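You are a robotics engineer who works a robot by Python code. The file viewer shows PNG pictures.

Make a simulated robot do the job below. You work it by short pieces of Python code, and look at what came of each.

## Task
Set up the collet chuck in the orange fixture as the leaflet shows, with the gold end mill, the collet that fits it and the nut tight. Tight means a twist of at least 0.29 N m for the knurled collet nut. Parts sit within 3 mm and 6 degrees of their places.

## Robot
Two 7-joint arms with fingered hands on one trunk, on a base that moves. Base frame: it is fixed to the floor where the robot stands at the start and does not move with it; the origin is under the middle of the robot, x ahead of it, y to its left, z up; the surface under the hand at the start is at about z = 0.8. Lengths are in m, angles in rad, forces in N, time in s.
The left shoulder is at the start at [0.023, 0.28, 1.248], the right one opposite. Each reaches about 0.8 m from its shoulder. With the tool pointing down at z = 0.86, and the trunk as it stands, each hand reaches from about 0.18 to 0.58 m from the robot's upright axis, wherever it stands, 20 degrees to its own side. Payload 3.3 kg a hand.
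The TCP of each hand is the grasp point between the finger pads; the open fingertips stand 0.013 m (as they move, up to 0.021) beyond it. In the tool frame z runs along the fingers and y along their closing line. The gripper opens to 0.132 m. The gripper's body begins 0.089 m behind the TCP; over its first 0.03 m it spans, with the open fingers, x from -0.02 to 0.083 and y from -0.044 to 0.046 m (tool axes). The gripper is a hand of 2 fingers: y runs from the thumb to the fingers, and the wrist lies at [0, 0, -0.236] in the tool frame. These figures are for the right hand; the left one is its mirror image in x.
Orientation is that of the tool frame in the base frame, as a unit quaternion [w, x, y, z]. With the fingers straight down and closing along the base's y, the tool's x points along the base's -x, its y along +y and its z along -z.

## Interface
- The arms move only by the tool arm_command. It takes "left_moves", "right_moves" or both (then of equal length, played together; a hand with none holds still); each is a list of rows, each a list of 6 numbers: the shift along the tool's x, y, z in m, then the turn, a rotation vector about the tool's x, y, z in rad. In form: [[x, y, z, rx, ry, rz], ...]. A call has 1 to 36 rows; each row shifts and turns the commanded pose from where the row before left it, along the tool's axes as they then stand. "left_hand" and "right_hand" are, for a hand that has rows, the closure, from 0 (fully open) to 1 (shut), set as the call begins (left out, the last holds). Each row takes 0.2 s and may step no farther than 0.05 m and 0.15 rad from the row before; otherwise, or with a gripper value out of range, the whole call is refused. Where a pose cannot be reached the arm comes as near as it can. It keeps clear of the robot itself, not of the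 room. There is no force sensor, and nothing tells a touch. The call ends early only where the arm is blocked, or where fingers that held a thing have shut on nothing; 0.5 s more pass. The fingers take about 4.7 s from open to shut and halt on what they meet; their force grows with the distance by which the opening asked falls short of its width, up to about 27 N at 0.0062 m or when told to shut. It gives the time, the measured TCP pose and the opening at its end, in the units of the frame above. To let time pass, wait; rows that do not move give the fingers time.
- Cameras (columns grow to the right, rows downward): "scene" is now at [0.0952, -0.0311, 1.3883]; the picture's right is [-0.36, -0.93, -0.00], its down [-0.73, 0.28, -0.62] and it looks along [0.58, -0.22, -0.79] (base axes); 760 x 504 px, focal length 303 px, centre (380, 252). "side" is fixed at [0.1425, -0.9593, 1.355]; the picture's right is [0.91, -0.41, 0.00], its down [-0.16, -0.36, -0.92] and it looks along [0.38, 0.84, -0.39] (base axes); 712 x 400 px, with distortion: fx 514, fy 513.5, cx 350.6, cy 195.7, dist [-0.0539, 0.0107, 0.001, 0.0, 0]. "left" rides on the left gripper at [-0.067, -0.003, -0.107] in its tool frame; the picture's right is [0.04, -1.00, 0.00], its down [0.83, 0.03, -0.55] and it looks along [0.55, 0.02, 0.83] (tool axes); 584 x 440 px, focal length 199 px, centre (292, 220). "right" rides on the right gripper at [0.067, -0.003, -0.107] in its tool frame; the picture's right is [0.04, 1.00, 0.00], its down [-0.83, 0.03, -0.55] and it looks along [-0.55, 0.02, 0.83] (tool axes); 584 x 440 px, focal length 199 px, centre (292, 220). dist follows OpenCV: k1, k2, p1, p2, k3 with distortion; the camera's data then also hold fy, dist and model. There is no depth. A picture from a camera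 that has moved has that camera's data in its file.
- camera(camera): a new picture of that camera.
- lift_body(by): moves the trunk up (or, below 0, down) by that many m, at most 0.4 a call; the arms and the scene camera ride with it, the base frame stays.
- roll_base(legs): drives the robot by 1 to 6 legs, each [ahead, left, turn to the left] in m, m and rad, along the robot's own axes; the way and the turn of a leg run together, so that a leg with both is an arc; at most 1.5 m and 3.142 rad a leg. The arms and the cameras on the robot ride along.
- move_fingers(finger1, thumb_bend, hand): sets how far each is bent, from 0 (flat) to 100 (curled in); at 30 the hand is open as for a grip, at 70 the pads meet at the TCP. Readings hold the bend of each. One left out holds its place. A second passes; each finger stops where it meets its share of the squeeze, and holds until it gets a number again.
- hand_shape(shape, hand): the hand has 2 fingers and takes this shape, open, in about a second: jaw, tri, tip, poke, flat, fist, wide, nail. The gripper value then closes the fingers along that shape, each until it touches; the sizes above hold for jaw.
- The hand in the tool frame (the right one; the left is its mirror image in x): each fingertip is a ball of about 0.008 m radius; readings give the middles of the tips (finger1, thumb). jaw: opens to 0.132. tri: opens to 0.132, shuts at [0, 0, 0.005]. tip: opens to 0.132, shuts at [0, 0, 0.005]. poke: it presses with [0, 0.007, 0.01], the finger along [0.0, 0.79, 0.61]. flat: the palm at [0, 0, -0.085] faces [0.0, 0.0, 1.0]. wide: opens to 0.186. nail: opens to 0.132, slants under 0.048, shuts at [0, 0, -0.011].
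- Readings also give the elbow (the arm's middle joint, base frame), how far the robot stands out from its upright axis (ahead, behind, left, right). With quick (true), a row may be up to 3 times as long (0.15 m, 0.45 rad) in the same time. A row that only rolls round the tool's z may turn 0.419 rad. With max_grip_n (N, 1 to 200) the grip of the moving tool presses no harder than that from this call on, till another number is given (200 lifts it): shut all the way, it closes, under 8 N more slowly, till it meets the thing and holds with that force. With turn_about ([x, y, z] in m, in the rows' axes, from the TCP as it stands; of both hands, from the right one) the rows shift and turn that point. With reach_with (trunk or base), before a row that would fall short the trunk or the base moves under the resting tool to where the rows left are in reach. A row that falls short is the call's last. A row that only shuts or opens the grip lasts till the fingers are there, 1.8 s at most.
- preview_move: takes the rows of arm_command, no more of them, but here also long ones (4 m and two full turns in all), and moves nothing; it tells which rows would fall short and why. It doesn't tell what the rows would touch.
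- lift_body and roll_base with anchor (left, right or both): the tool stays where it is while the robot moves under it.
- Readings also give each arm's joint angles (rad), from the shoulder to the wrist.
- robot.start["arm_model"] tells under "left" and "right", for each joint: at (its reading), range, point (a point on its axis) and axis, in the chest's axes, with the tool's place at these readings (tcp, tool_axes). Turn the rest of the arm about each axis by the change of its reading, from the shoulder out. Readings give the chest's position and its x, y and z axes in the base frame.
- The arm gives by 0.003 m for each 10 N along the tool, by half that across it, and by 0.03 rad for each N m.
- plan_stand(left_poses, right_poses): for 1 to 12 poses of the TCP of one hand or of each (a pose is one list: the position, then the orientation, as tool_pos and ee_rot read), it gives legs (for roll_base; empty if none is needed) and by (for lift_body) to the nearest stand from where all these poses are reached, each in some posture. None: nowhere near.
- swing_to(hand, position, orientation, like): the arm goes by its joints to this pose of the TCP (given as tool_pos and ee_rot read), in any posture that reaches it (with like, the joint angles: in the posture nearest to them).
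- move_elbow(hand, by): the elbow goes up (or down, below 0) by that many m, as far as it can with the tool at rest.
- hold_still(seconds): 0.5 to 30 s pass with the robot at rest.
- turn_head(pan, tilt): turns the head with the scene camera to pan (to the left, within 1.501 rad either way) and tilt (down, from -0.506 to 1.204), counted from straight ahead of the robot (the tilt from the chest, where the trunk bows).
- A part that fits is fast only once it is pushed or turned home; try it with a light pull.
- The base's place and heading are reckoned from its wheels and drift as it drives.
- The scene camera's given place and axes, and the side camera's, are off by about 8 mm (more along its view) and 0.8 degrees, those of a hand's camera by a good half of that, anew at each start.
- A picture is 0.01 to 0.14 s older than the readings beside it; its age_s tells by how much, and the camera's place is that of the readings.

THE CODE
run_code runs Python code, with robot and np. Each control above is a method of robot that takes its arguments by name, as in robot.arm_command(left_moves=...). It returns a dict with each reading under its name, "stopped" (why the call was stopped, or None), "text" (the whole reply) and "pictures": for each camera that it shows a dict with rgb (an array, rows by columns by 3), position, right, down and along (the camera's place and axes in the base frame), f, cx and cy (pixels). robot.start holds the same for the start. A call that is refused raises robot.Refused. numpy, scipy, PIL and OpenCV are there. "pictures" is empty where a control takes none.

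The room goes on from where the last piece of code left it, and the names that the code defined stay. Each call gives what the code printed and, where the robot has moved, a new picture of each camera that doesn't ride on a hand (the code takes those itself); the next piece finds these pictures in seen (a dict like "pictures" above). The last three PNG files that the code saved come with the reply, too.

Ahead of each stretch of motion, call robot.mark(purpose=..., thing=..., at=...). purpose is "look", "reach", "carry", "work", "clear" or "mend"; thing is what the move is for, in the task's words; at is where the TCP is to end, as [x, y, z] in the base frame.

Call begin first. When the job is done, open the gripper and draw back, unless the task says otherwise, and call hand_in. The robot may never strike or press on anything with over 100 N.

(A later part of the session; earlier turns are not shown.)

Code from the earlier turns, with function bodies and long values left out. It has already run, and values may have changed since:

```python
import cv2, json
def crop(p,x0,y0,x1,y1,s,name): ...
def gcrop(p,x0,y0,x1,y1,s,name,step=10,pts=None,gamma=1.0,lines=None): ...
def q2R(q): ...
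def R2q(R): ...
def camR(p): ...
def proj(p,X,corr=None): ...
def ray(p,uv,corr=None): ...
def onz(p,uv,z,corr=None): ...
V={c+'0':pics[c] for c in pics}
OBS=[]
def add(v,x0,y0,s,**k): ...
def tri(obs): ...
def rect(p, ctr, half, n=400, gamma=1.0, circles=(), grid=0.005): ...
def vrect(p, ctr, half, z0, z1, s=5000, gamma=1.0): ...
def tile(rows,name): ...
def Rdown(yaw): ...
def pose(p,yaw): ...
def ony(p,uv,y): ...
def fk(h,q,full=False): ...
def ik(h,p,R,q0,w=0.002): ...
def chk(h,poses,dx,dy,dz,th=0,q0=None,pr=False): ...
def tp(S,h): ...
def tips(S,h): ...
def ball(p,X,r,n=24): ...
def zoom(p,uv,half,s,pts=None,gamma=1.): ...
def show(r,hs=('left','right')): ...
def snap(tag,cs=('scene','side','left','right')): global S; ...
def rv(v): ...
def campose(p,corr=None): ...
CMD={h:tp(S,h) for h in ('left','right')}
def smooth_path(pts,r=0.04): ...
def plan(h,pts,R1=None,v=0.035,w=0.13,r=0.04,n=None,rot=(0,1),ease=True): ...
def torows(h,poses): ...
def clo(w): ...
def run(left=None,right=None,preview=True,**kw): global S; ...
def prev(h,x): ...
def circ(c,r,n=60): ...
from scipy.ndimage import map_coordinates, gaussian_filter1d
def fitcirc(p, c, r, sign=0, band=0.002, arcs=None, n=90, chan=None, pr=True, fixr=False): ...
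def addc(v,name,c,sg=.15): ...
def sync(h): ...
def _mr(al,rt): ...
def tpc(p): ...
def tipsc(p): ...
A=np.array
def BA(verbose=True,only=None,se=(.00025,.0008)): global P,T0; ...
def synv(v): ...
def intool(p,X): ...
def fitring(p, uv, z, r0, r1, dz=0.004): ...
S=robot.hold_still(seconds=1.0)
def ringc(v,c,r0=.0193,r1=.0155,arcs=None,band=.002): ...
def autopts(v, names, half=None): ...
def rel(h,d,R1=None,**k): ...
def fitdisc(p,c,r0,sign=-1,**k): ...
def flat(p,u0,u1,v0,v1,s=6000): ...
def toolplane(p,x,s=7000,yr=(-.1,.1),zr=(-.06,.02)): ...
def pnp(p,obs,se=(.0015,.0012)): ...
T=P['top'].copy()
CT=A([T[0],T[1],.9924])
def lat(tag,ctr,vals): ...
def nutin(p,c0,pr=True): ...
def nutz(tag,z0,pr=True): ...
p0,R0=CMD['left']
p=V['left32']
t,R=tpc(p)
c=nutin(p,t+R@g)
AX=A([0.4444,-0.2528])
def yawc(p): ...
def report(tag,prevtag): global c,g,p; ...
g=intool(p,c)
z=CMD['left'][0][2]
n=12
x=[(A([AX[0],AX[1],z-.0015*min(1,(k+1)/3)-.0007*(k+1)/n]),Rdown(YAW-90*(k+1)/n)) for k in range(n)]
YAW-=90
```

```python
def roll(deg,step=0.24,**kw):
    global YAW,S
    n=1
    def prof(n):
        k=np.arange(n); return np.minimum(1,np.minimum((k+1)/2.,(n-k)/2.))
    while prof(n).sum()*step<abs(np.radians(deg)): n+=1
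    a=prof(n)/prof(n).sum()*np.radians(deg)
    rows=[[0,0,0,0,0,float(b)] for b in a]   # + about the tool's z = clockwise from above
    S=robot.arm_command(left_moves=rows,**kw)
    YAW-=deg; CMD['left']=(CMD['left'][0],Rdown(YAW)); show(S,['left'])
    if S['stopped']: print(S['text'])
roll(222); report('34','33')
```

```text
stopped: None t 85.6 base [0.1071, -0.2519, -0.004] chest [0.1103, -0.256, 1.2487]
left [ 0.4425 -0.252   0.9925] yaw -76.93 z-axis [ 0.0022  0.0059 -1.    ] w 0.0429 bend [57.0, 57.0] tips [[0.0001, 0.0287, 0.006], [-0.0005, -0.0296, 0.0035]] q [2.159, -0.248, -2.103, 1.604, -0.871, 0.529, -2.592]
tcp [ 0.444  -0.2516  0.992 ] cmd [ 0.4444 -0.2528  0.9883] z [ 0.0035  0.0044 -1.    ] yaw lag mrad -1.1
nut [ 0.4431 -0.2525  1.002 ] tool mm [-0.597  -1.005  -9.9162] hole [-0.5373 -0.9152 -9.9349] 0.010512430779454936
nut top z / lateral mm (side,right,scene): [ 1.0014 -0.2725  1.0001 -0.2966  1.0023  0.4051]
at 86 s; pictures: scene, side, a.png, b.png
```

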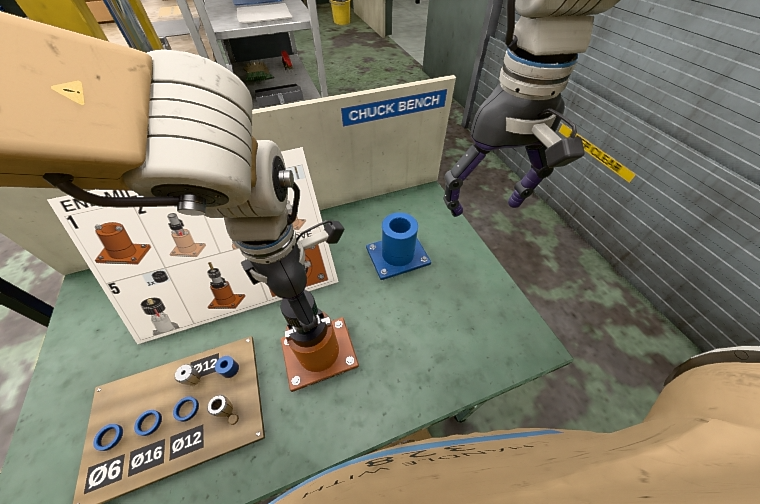

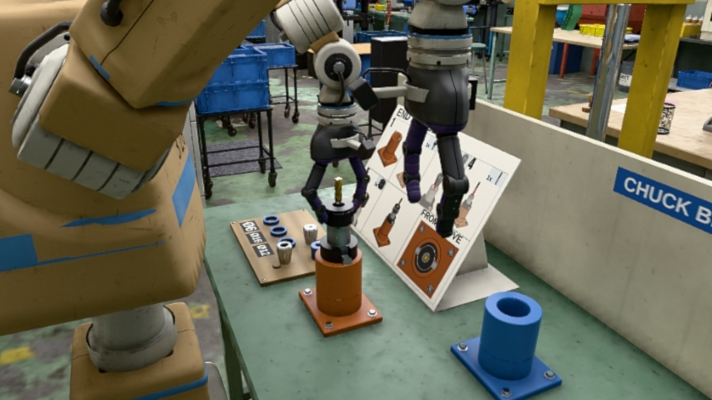

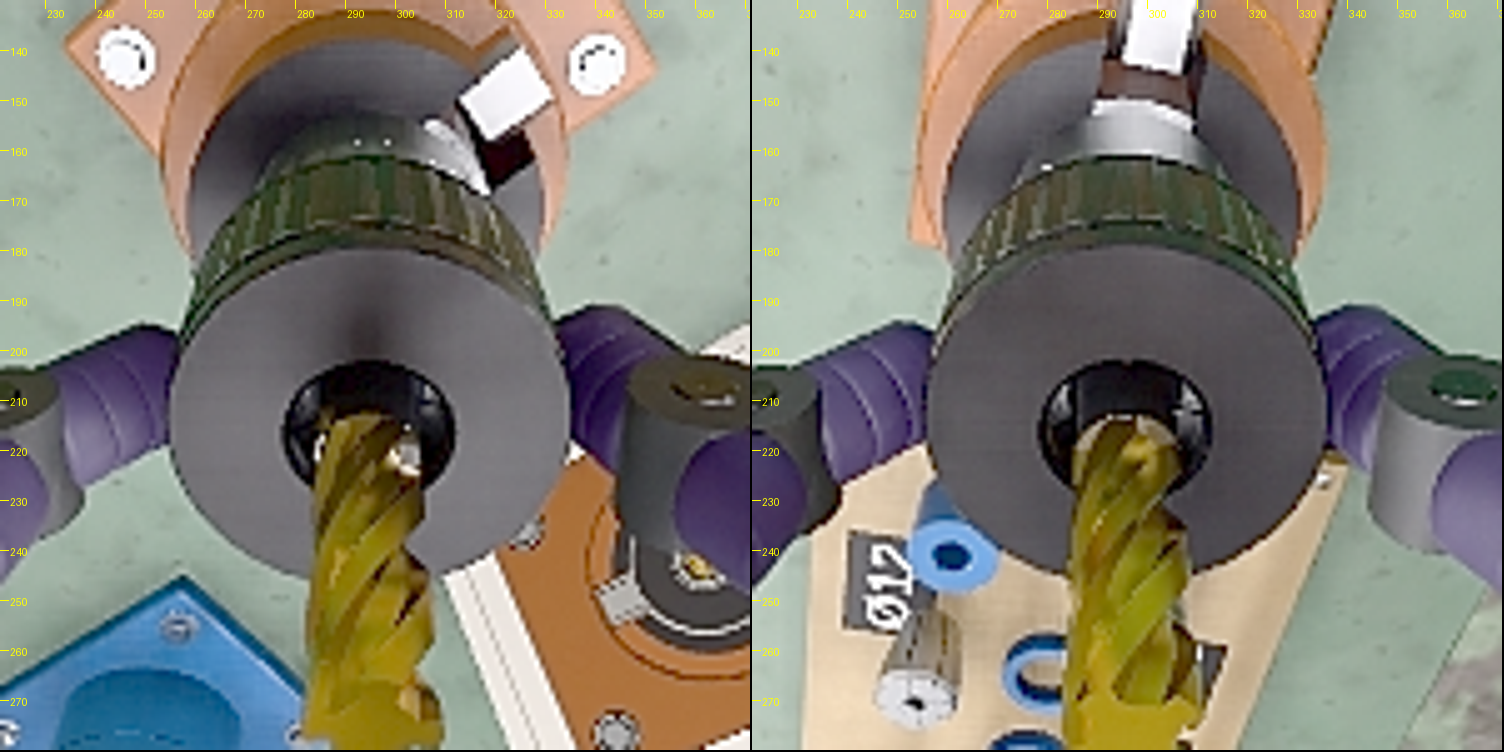

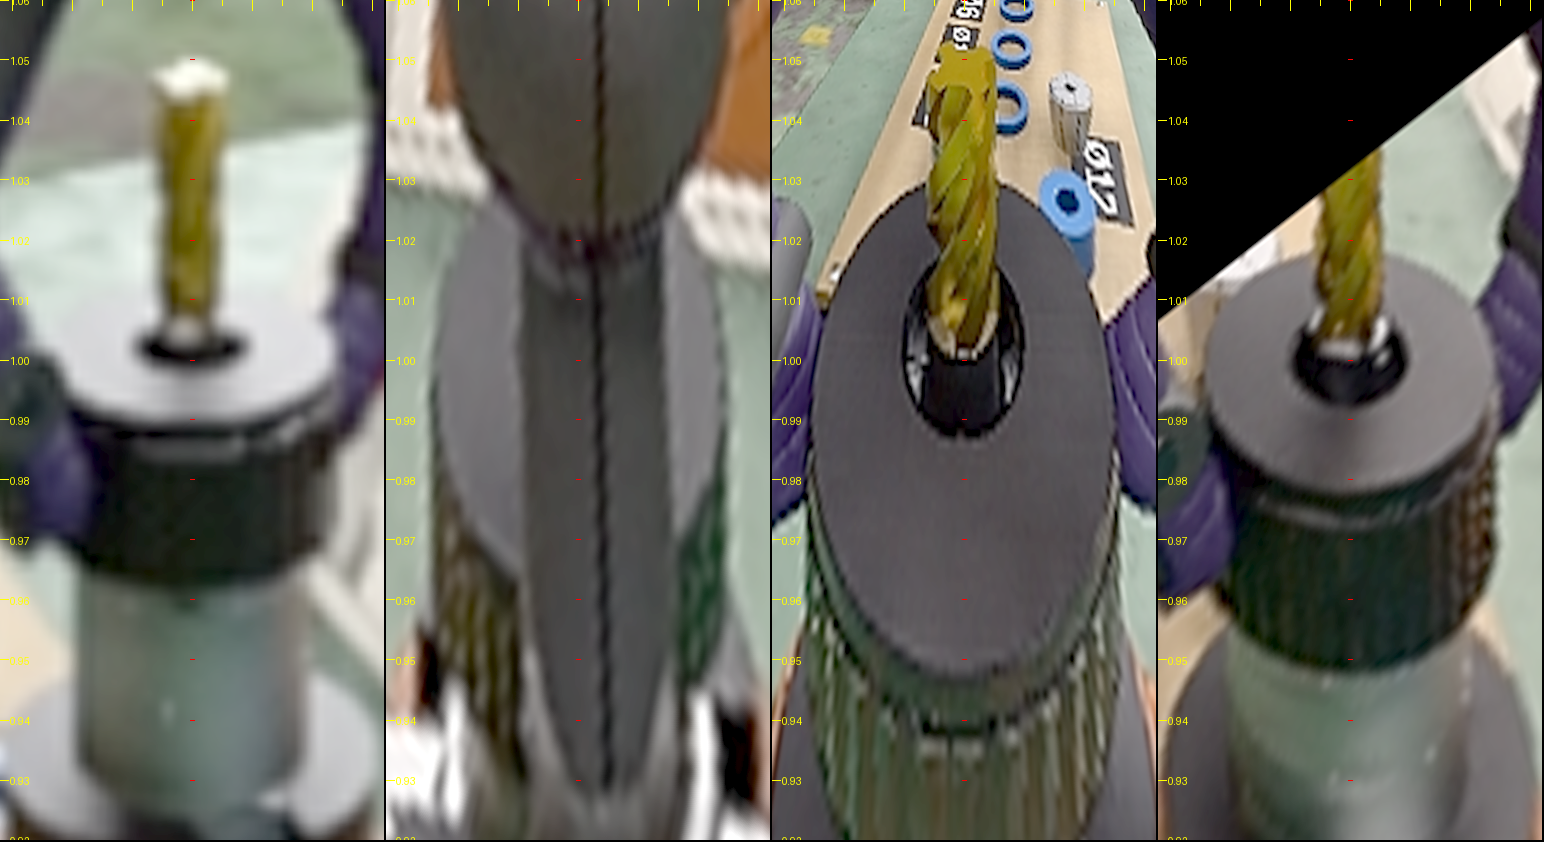

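```python
def regrip(to,dz=0.0,force=15):
    p0,R0=CMD['left']
    run(left=[(p0+[0,0,dz],R0)]*2,left_hand=clo(0.060))
    assert S['left_gripper_width']>0.054
    roll(YAW-to,step=0.38)
    assert S['stopped'] is None
    run(left=[CMD['left']]*6,left_hand=1.0,max_grip_n=force)
regrip(230,dz=0.0012); report('35','34')
```

```text
left rows 2 err mm [-2.2  0.1  0.4] rot mrad [ 4.3762 -0.925  -1.5171]
stopped: None t 86.5 base [0.1071, -0.2519, -0.004] chest [0.1116, -0.2554, 1.248]
left [ 0.4422 -0.2527  0.9899] yaw -77.09 z-axis [ 0.0009  0.0044 -1.    ] w 0.0599 bend [52.0, 51.0] tips [[0.0003, 0.0373, 0.0055], [0.0001, -0.0392, 0.0039]] q [2.155, -0.251, -2.107, 1.6, -0.869, 0.527, -2.594]
stopped: None t 90.1 base [0.1071, -0.2519, -0.004] chest [0.1115, -0.2557, 1.2462]
left [ 0.4437 -0.2536  0.9915] yaw -130.05 z-axis [-0.0008  0.0018 -1.    ] w 0.0603 bend [52.0, 51.0] tips [[0.0003, 0.0373, 0.0055], [0.0001, -0.0392, 0.0039]] q [1.948, -0.185, -1.833, 1.517, -1.26, 0.37, 2.587]
left rows 6 err mm [-0.9 -0.8  1.8] rot mrad [ 1.8135  0.8456 -5.3335]
stopped: None t 92.2 base [0.1071, -0.2519, -0.004] chest [0.1115, -0.2557, 1.2462]
left [ 0.4435 -0.2536  0.9913] yaw -130.31 z-axis [-0.0008  0.0018 -1.    ] w 0.0427 bend [57.0, 57.0] tips [[0.0003, 0.0299, 0.0053], [0.0004, -0.0294, 0.0047]] q [1.946, -0.185, -1.833, 1.518, -1.26, 0.368, 2.583]
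tcp [ 0.4449 -0.2528  0.9888] cmd [ 0.4444 -0.2528  0.9895] z [-0.0007  0.0025 -1.    ] yaw lag mrad -7.0
nut [ 0.4441 -0.2524  1.0011] tool mm [ -0.1724  -0.8344 -12.2732] hole [ -0.2194  -0.8543 -12.2772] 0.010521136334860126
nut top z / lateral mm (side,right,scene): [ 1.0015 -0.3309  1.     -0.5221  1.0019  0.0504]
at 92 s; pictures: scene, side, a.png, b.png
```

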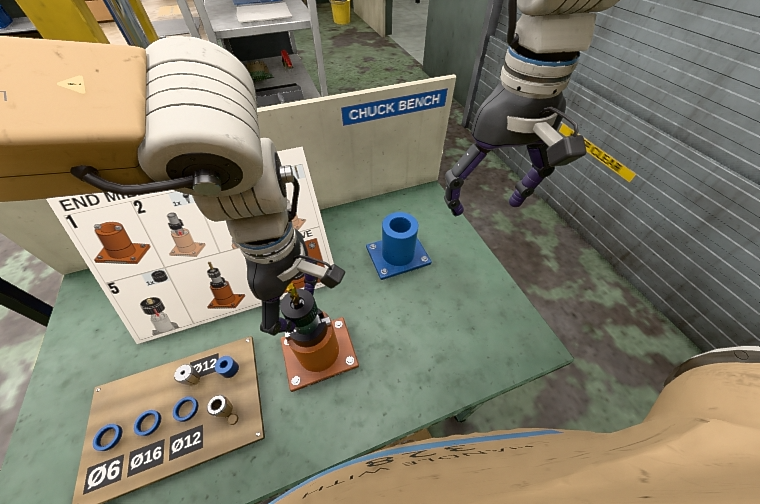

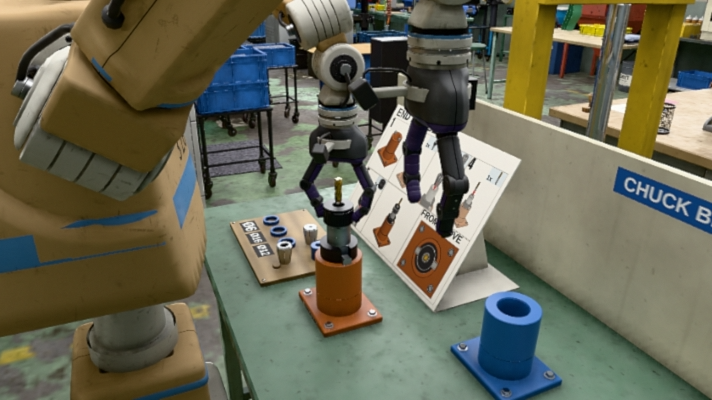

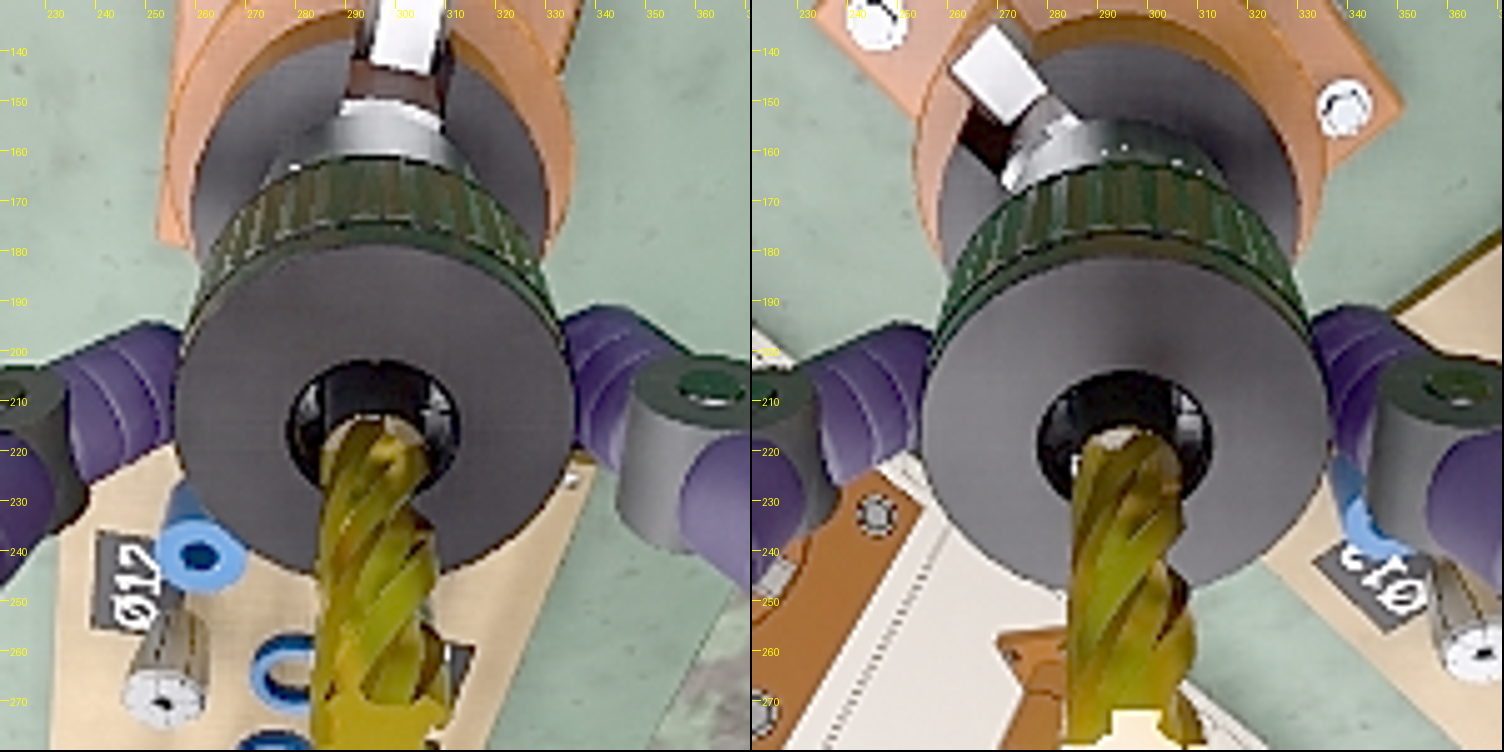

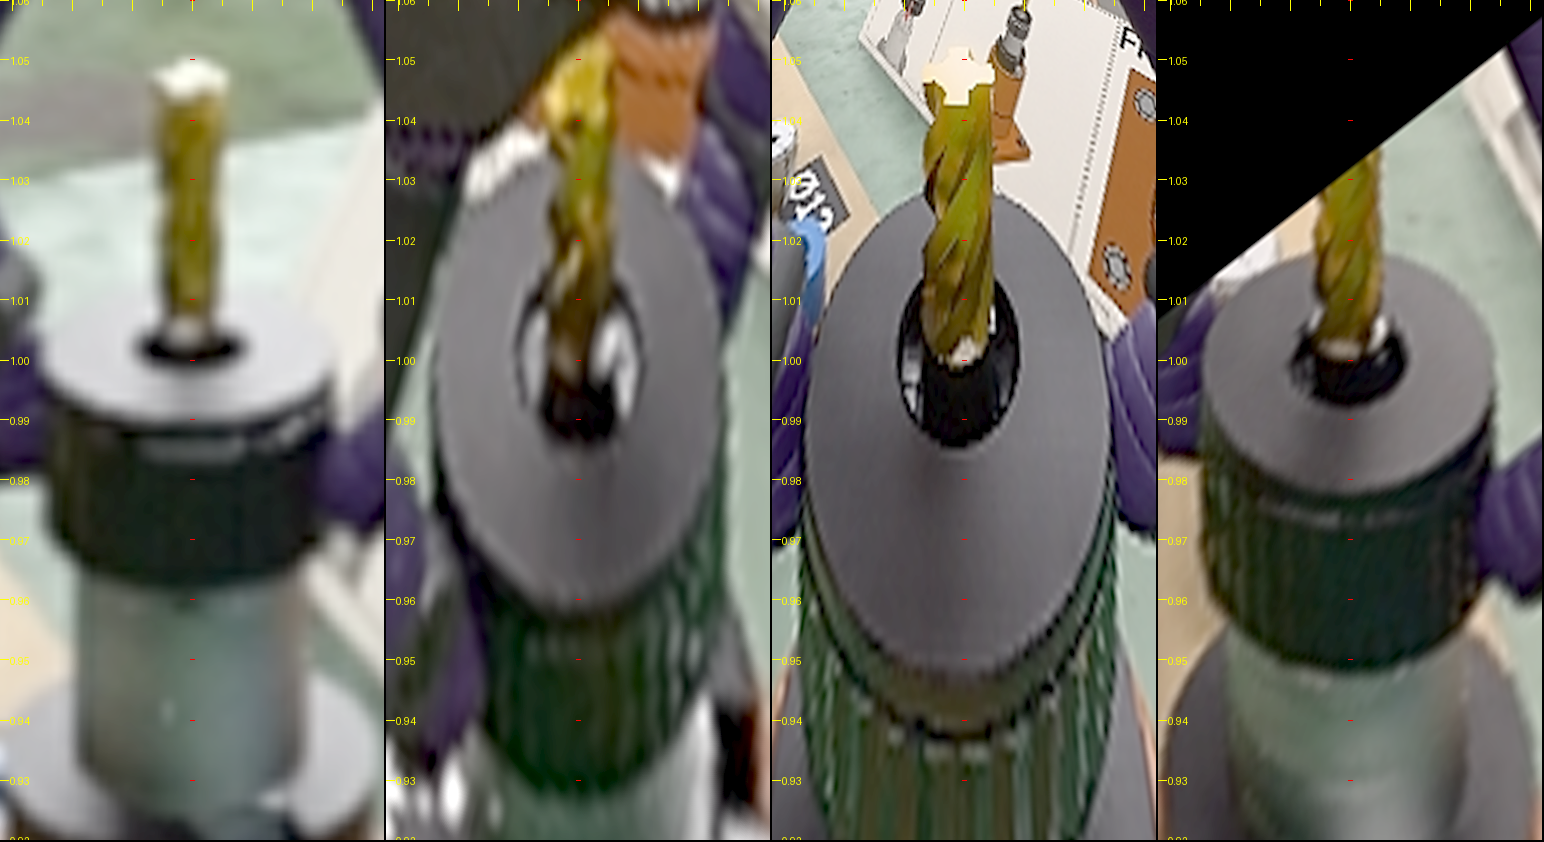

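```python
def roll(deg,step=0.24,dz=0.0,**kw):
    global YAW,S
    n=1
    def prof(n):
        k=np.arange(n); return np.minimum(1,np.minimum((k+1)/2.,(n-k)/2.))
    while prof(n).sum()*step<abs(np.radians(deg)): n+=1
    a=prof(n)/prof(n).sum()*np.radians(deg)
    rows=[[0,0,0,0,0,float(b)] for b in a]; rows[0][2]=dz
    S=robot.arm_command(left_moves=rows,**kw)
    YAW-=deg; CMD['left']=(CMD['left'][0]-[0,0,dz],Rdown(YAW)); show(S,['left'])
    if S['stopped']: print(S['text'])
def lag(tag):
    snap(tag,('left',)); l=np.radians((yawc(V['left'+tag])-YAW+180)%360-180)*1e3
    R=tp(S,'left')[1]; l2=np.radians((np.degrees(np.arctan2(-R[0,1],R[1,1]))-YAW+180)%360-180)*1e3
    print('   yaw',YAW,'lag mrad: camera %.1f reading %.1f'%(l,l2)); return l
def stroke(tag,segs=(105,105,105),dz=.0013):
    for i,sg in enumerate(segs):
        roll(sg,dz=dz if i==0 else 0.)
        if lag(tag+'_%d'%i)>8 or S['stopped']: return True
    return False
tight=stroke('36'); print(tight); report('36','35')
```

```text
stopped: None t 94.6 base [0.1071, -0.2519, -0.004] chest [0.1123, -0.256, 1.2461]
left [ 0.4433 -0.2542  0.988 ] yaw 124.72 z-axis [-0.0018  0.0009 -1.    ] w 0.0424 bend [57.0, 57.0] tips [[0.0003, 0.0299, 0.0053], [0.0004, -0.0294, 0.0047]] q [2.149, -0.243, -2.096, 1.599, -0.88, 0.524, 0.918]
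   yaw 125.0 lag mrad: camera -5.6 reading -4.9
stopped: None t 96.7 base [0.1071, -0.2519, -0.004] chest [0.1104, -0.2557, 1.2481]
left [ 0.4422 -0.2546  0.9891] yaw 19.45 z-axis [-0.0056 -0.003  -1.    ] w 0.0424 bend [57.0, 57.0] tips [[-0.0005, 0.0295, 0.0053], [0.0004, -0.0294, 0.0047]] q [2.145, -0.243, -2.101, 1.602, -0.871, 0.52, -0.915]
   yaw 20.0 lag mrad: camera -12.2 reading -9.6
stopped: None t 98.8 base [0.1071, -0.2519, -0.004] chest [0.1115, -0.2553, 1.248]
left [ 0.4434 -0.2521  0.9876] yaw -84.89 z-axis [ 0.0042  0.0016 -1.    ] w 0.0423 bend [57.0, 57.0] tips [[-0.0005, 0.0295, 0.0053], [0.0004, -0.0294, 0.0047]] q [2.15, -0.244, -2.098, 1.607, -0.876, 0.517, -2.733]
   yaw -85.0 lag mrad: camera -0.7 reading 1.8
False
tcp [ 0.444  -0.251   0.9882] cmd [ 0.4444 -0.2528  0.9882] z [ 0.004   0.0013 -1.    ] yaw lag mrad -0.7
nut [ 0.4431 -0.2514  1.0007] tool mm [ -0.3118  -0.8323 -12.4877] hole [ -0.2879  -0.8342 -12.4867] 0.010472998245115573
nut top z / lateral mm (side,right,scene): [ 1.0003 -0.7525  0.9993 -0.903   1.0006 -0.289 ]
at 99 s; pictures: scene, side, a.png, b.png
```

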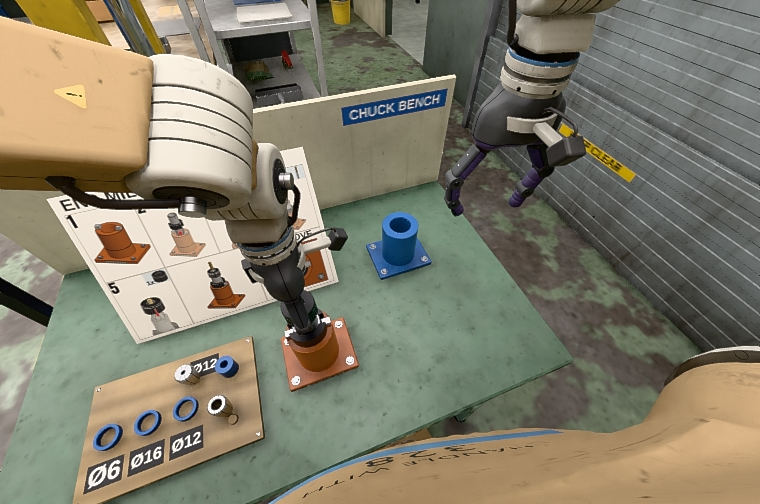

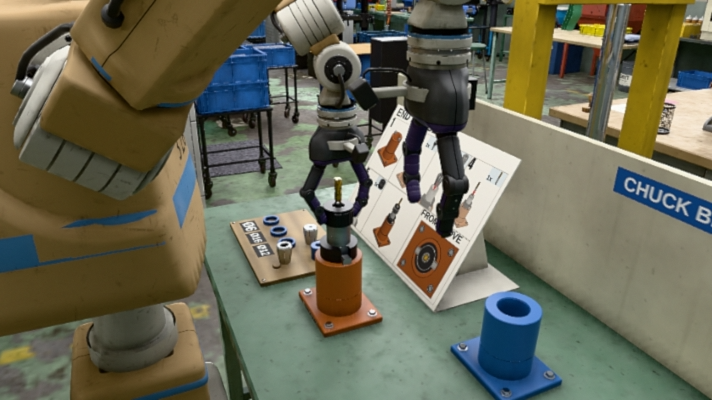

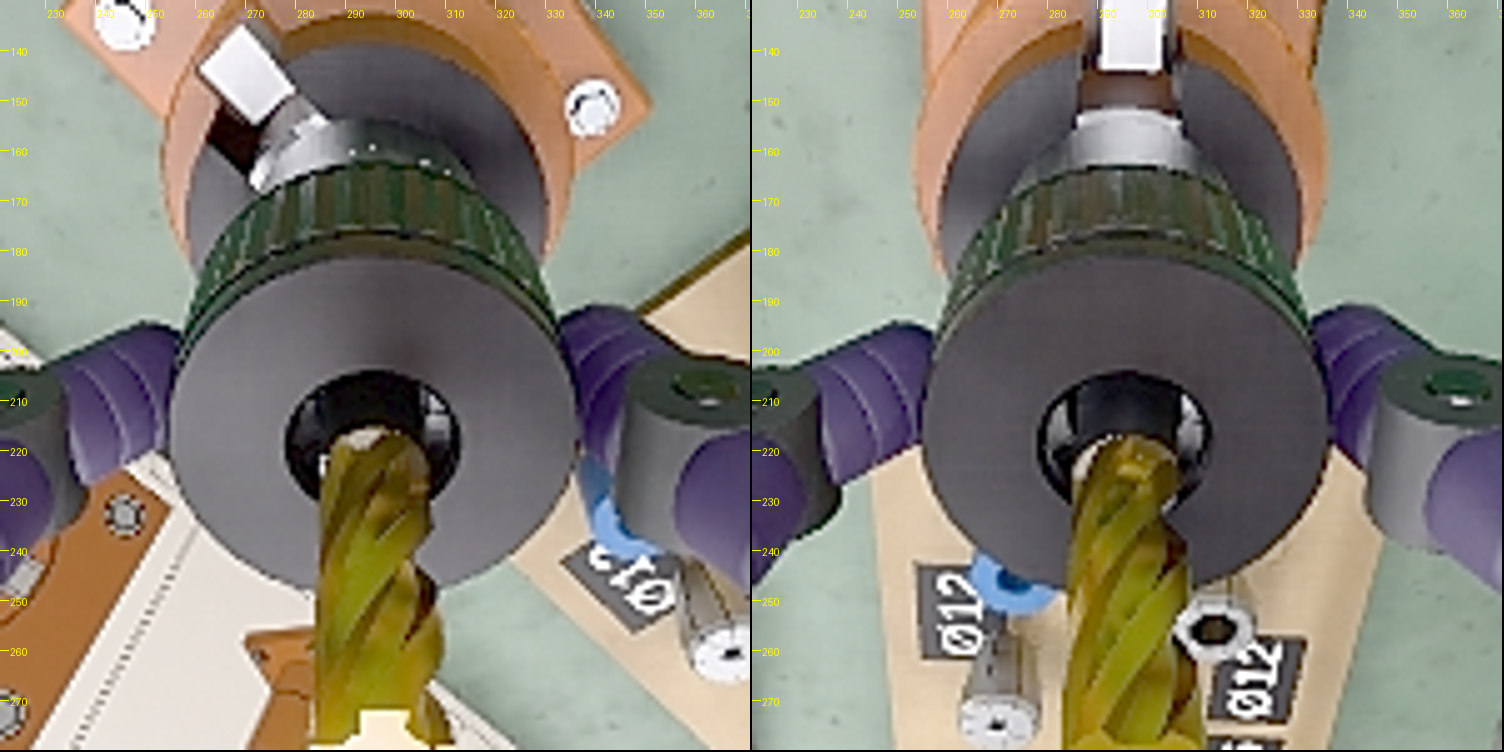

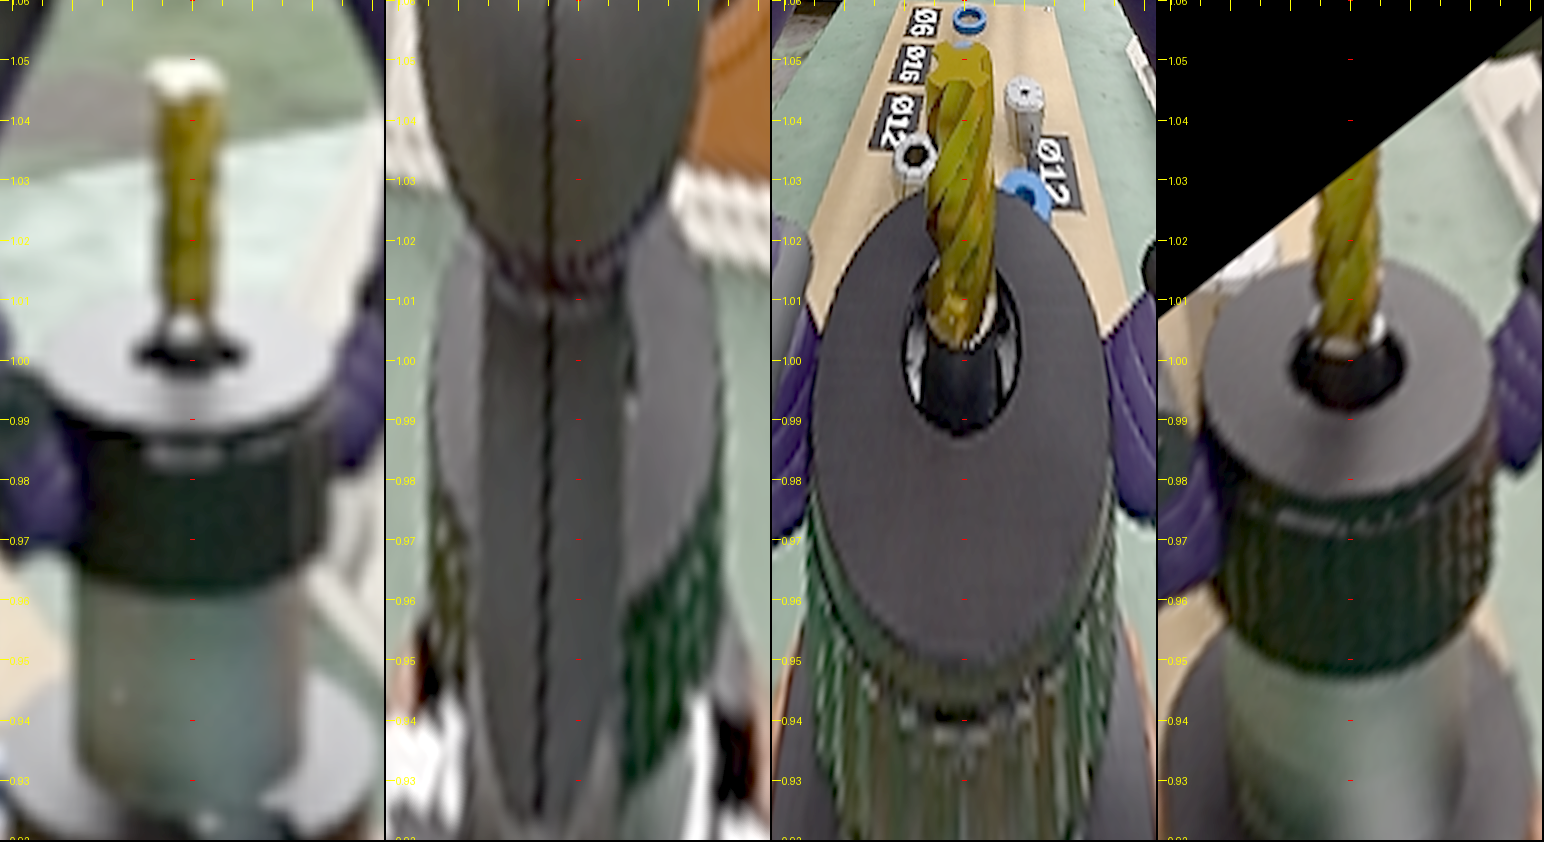

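```python
tile([[rect(V['left'+k],[T[0],T[1]-.025,.9325],0.02,500,gamma=.6) for k in ('34','36')]+[rect(V['left'+k],[T[0],T[1],1.0475],0.012,250,gamma=.8) for k in ('34','36')],
      [rect(V['right'+k],[T[0],T[1]-.025,.9325],0.02,500,gamma=.6) for k in ('25','34','36')]],'a.png')
def knurl(tag,zr=(.006,.029),ar=65):
    q=V['left'+tag]; t,R=tpc(q); cc=nutin(q,t+R@g,pr=False)
    a=np.radians(np.linspace(-ar,ar,1300)); z=np.linspace(zr[0],zr[1],130)
    X=cc+(-np.cos(a)[None,:,None]*R[:,0]-np.sin(a)[None,:,None]*R[:,1])*.0243+z[:,None,None]*R[:,2]
    uv=proj(q,X.reshape(-1,3)).reshape(len(z),len(a),2).astype(np.float32)-.5
    im=cv2.remap(q['rgb'],uv[...,0],uv[...,1],cv2.INTER_CUBIC).astype(float)
    return np.clip(255*(im/np.percentile(im,99.5))**.7,0,255).astype(np.uint8)
tile([[knurl(k)] for k in ('32','33','34','35','36_0','36_1','36_2')],'b.png')
```

```text
at 99 s; pictures: a.png, b.png
```

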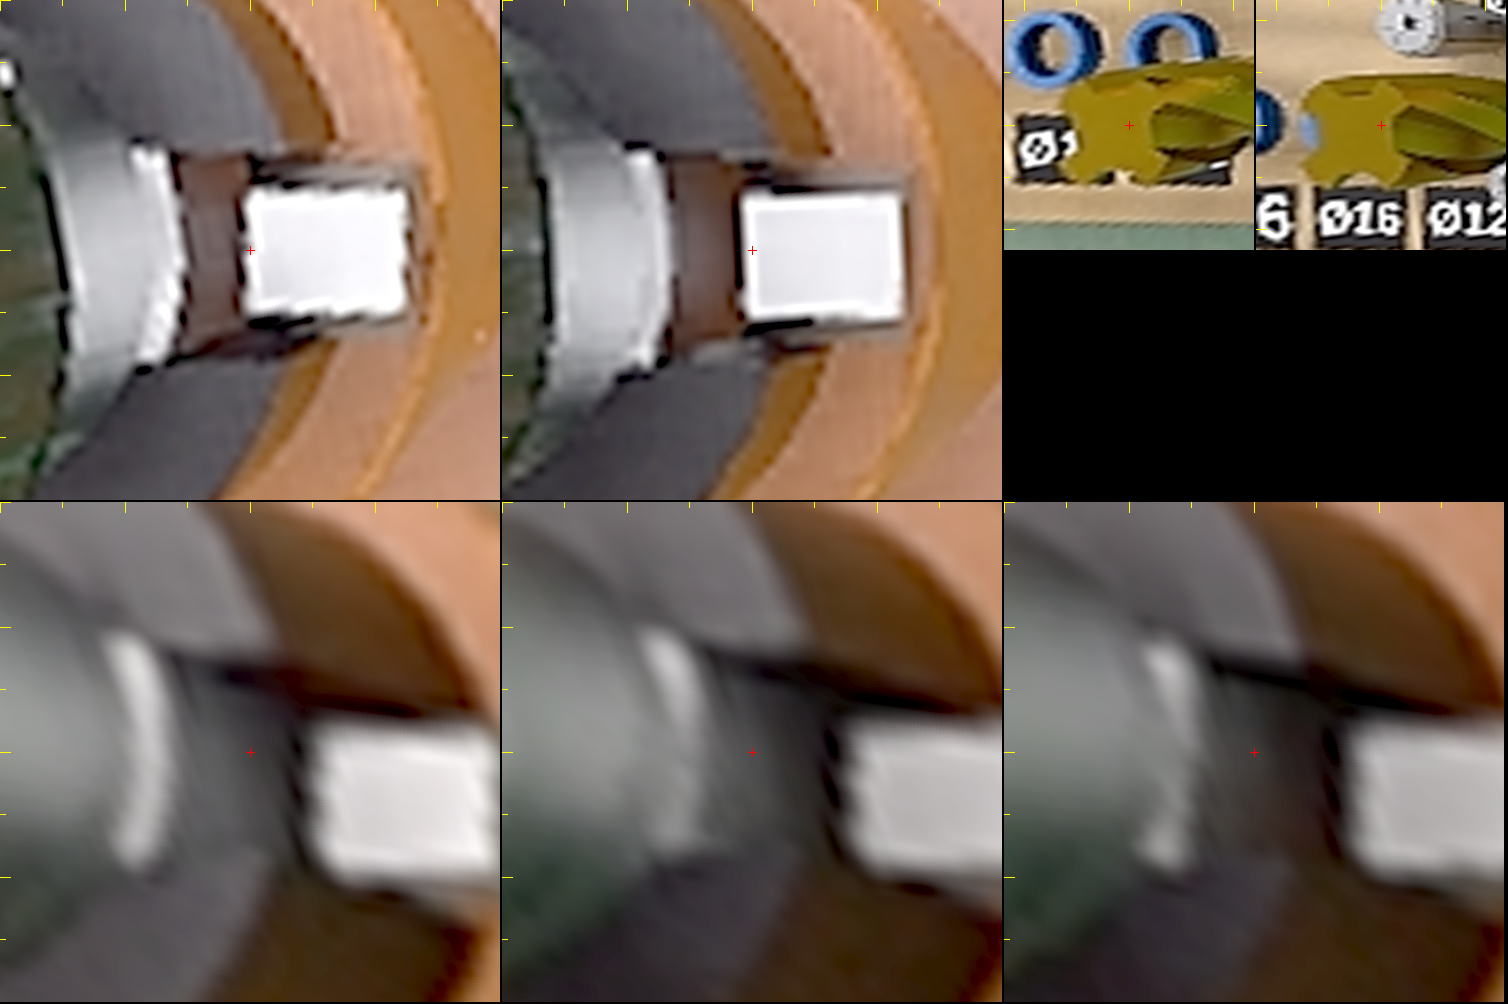

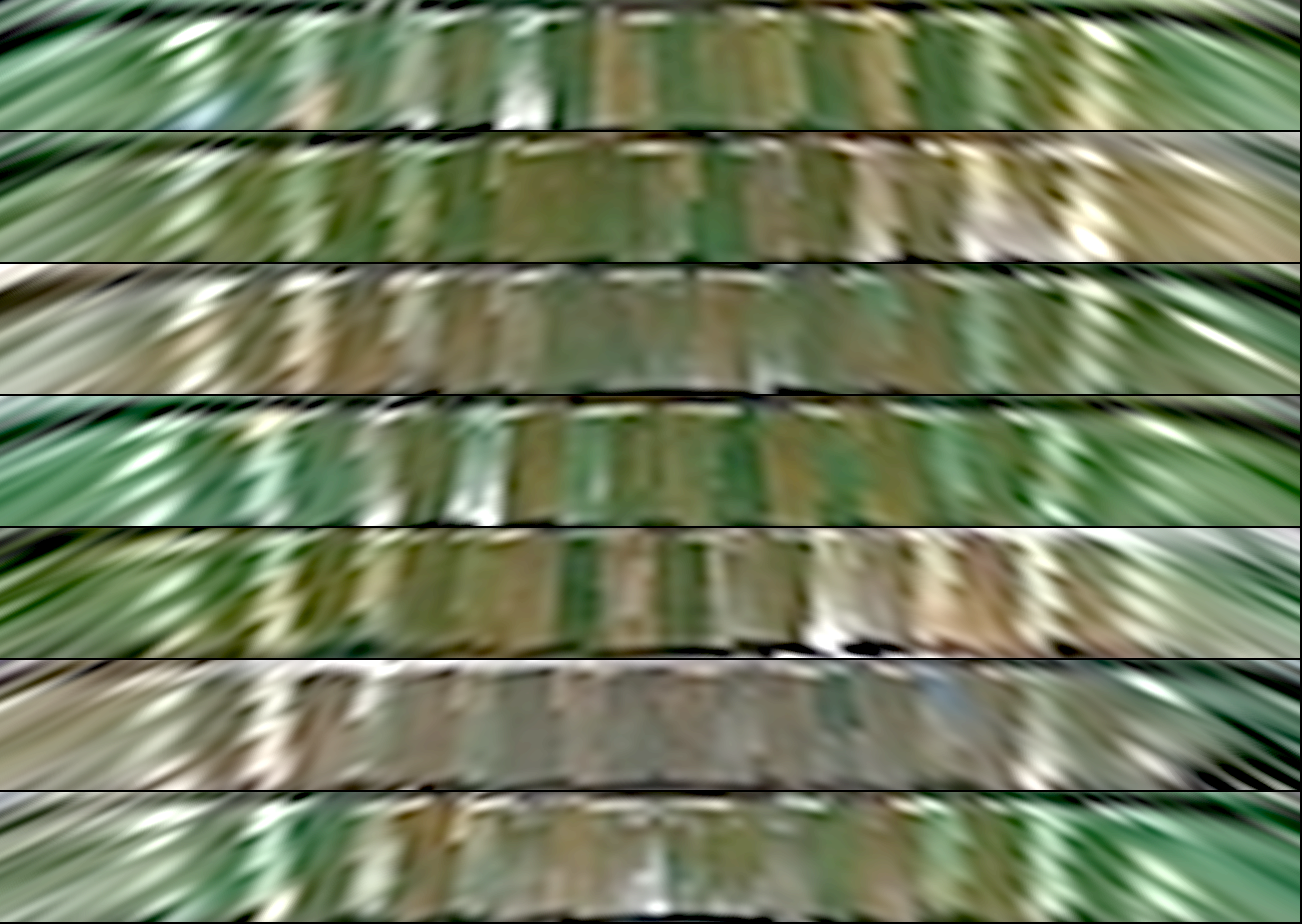

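```python
def kphase(tag):
    im=knurl(tag).astype(float).mean(2)[25:110].mean(0); a=np.linspace(-65,65,1300)
    im=im-gaussian_filter1d(im,60); out=[]
    for lo,hi in((-47,-17),(17,47)):
        m=(a>lo)&(a<hi); z=(im[m]*np.exp(2j*np.pi*a[m]/10)).sum(); out.append(np.angle(z)/2/np.pi*10)
    return np.array(out)
for k in ('32','33','34','35','36_0','36_1','36_2'): print(k,kphase(k))
regrip(230,dz=0.001); snap('37'); p=V['left37']; t,R=tpc(p); c=nutin(p,t+R@g); g=intool(p,c); nutz('37',c[2]); k0=kphase('37'); print(k0)
roll(34,dz=.001); lag('38'); print('slip deg',(kphase('38')-k0+5)%10-5)
report('38','37')
tile([[knurl(k)] for k in ('37','38')],'c.png')
```

```text
32 [-4.5146  4.2421]
33 [-4.7621  3.4988]
34 [-4.4491  3.9747]
35 [1.9215 0.755 ]
36_0 [ 2.6899 -1.0745]
36_1 [ 1.8816 -0.3458]
36_2 [2.1105 0.0295]
left rows 2 err mm [-1.7 -0.3 -0. ] rot mrad [ 1.5978 -4.1766 -0.9789]
stopped: None t 99.6 base [0.1071, -0.2519, -0.004] chest [0.1118, -0.2557, 1.248]
left [ 0.4427 -0.2531  0.9892] yaw -85.06 z-axis [ 0.0042  0.0016 -1.    ] w 0.0562 bend [53.0, 53.0] tips [[0.0007, 0.0362, 0.0056], [0.0002, -0.0367, 0.0049]] q [2.152, -0.246, -2.098, 1.602, -0.876, 0.522, -2.735]
stopped: None t 103.2 base [0.1071, -0.2519, -0.004] chest [0.1104, -0.2557, 1.2477]
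left [ 0.4433 -0.2532  0.9902] yaw -130.10 z-axis [ 0.001   0.0027 -1.    ] w 0.0594 bend [52.0, 52.0] tips [[0.0001, 0.0379, 0.0055], [0.0002, -0.0394, 0.0054]] q [1.96, -0.188, -1.852, 1.522, -1.234, 0.382, 2.597]
left rows 6 err mm [-2.3  0.6  0.3] rot mrad [ 2.6569 -0.967  -1.7051]
stopped: None t 105.4 base [0.1071, -0.2519, -0.004] chest [0.1107, -0.2556, 1.2476]
left [ 0.4421 -0.2522  0.9895] yaw -130.10 z-axis [ 0.001   0.0027 -1.    ] w 0.0446 bend [57.0, 56.0] tips [[-0.0001, 0.0303, 0.0043], [0.0, -0.0297, 0.0047]] q [1.958, -0.185, -1.852, 1.527, -1.234, 0.379, 2.595]
nut [ 0.4424 -0.2513  1.0002] tool mm [  0.1556  -1.0613 -10.9509] hole [  0.1288  -1.0346 -10.9537] 0.010538219044765797
nut top z / lateral mm (side,right,scene): [ 1.0002 -0.6617  0.9993 -0.8282  1.0005 -0.3968]
[-4.3217  4.6132]
stopped: None t 106.6 base [0.1071, -0.2519, -0.004] chest [0.1106, -0.2559, 1.2474]
left [ 0.4425 -0.2524  0.9892] yaw -164.01 z-axis [ 0.0034  0.0045 -1.    ] w 0.0446 bend [57.0, 56.0] tips [[-0.0001, 0.0303, 0.0043], [0.0, -0.0297, 0.0047]] q [2.023, -0.202, -1.934, 1.552, -1.124, 0.431, 2.053]
   yaw 196.0 lag mrad: camera -2.3 reading -0.3
slip deg [ 0.0308 -0.3639]
tcp [ 0.4446 -0.2521  0.9893] cmd [ 0.4444 -0.2528  0.9882] z [ 0.0025  0.004  -1.    ] yaw lag mrad -2.3
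nut [ 0.4442 -0.2512  1.0007] tool mm [ -0.1193  -1.0023 -11.3983] hole [ -0.174  -1.016 -11.395] 0.010501803672428601
nut top z / lateral mm (side,right,scene): [ 1.0002 -0.385   0.9993 -0.5244  1.0002 -0.4834]
at 107 s; pictures: scene, side, a.png, b.png, c.png
```

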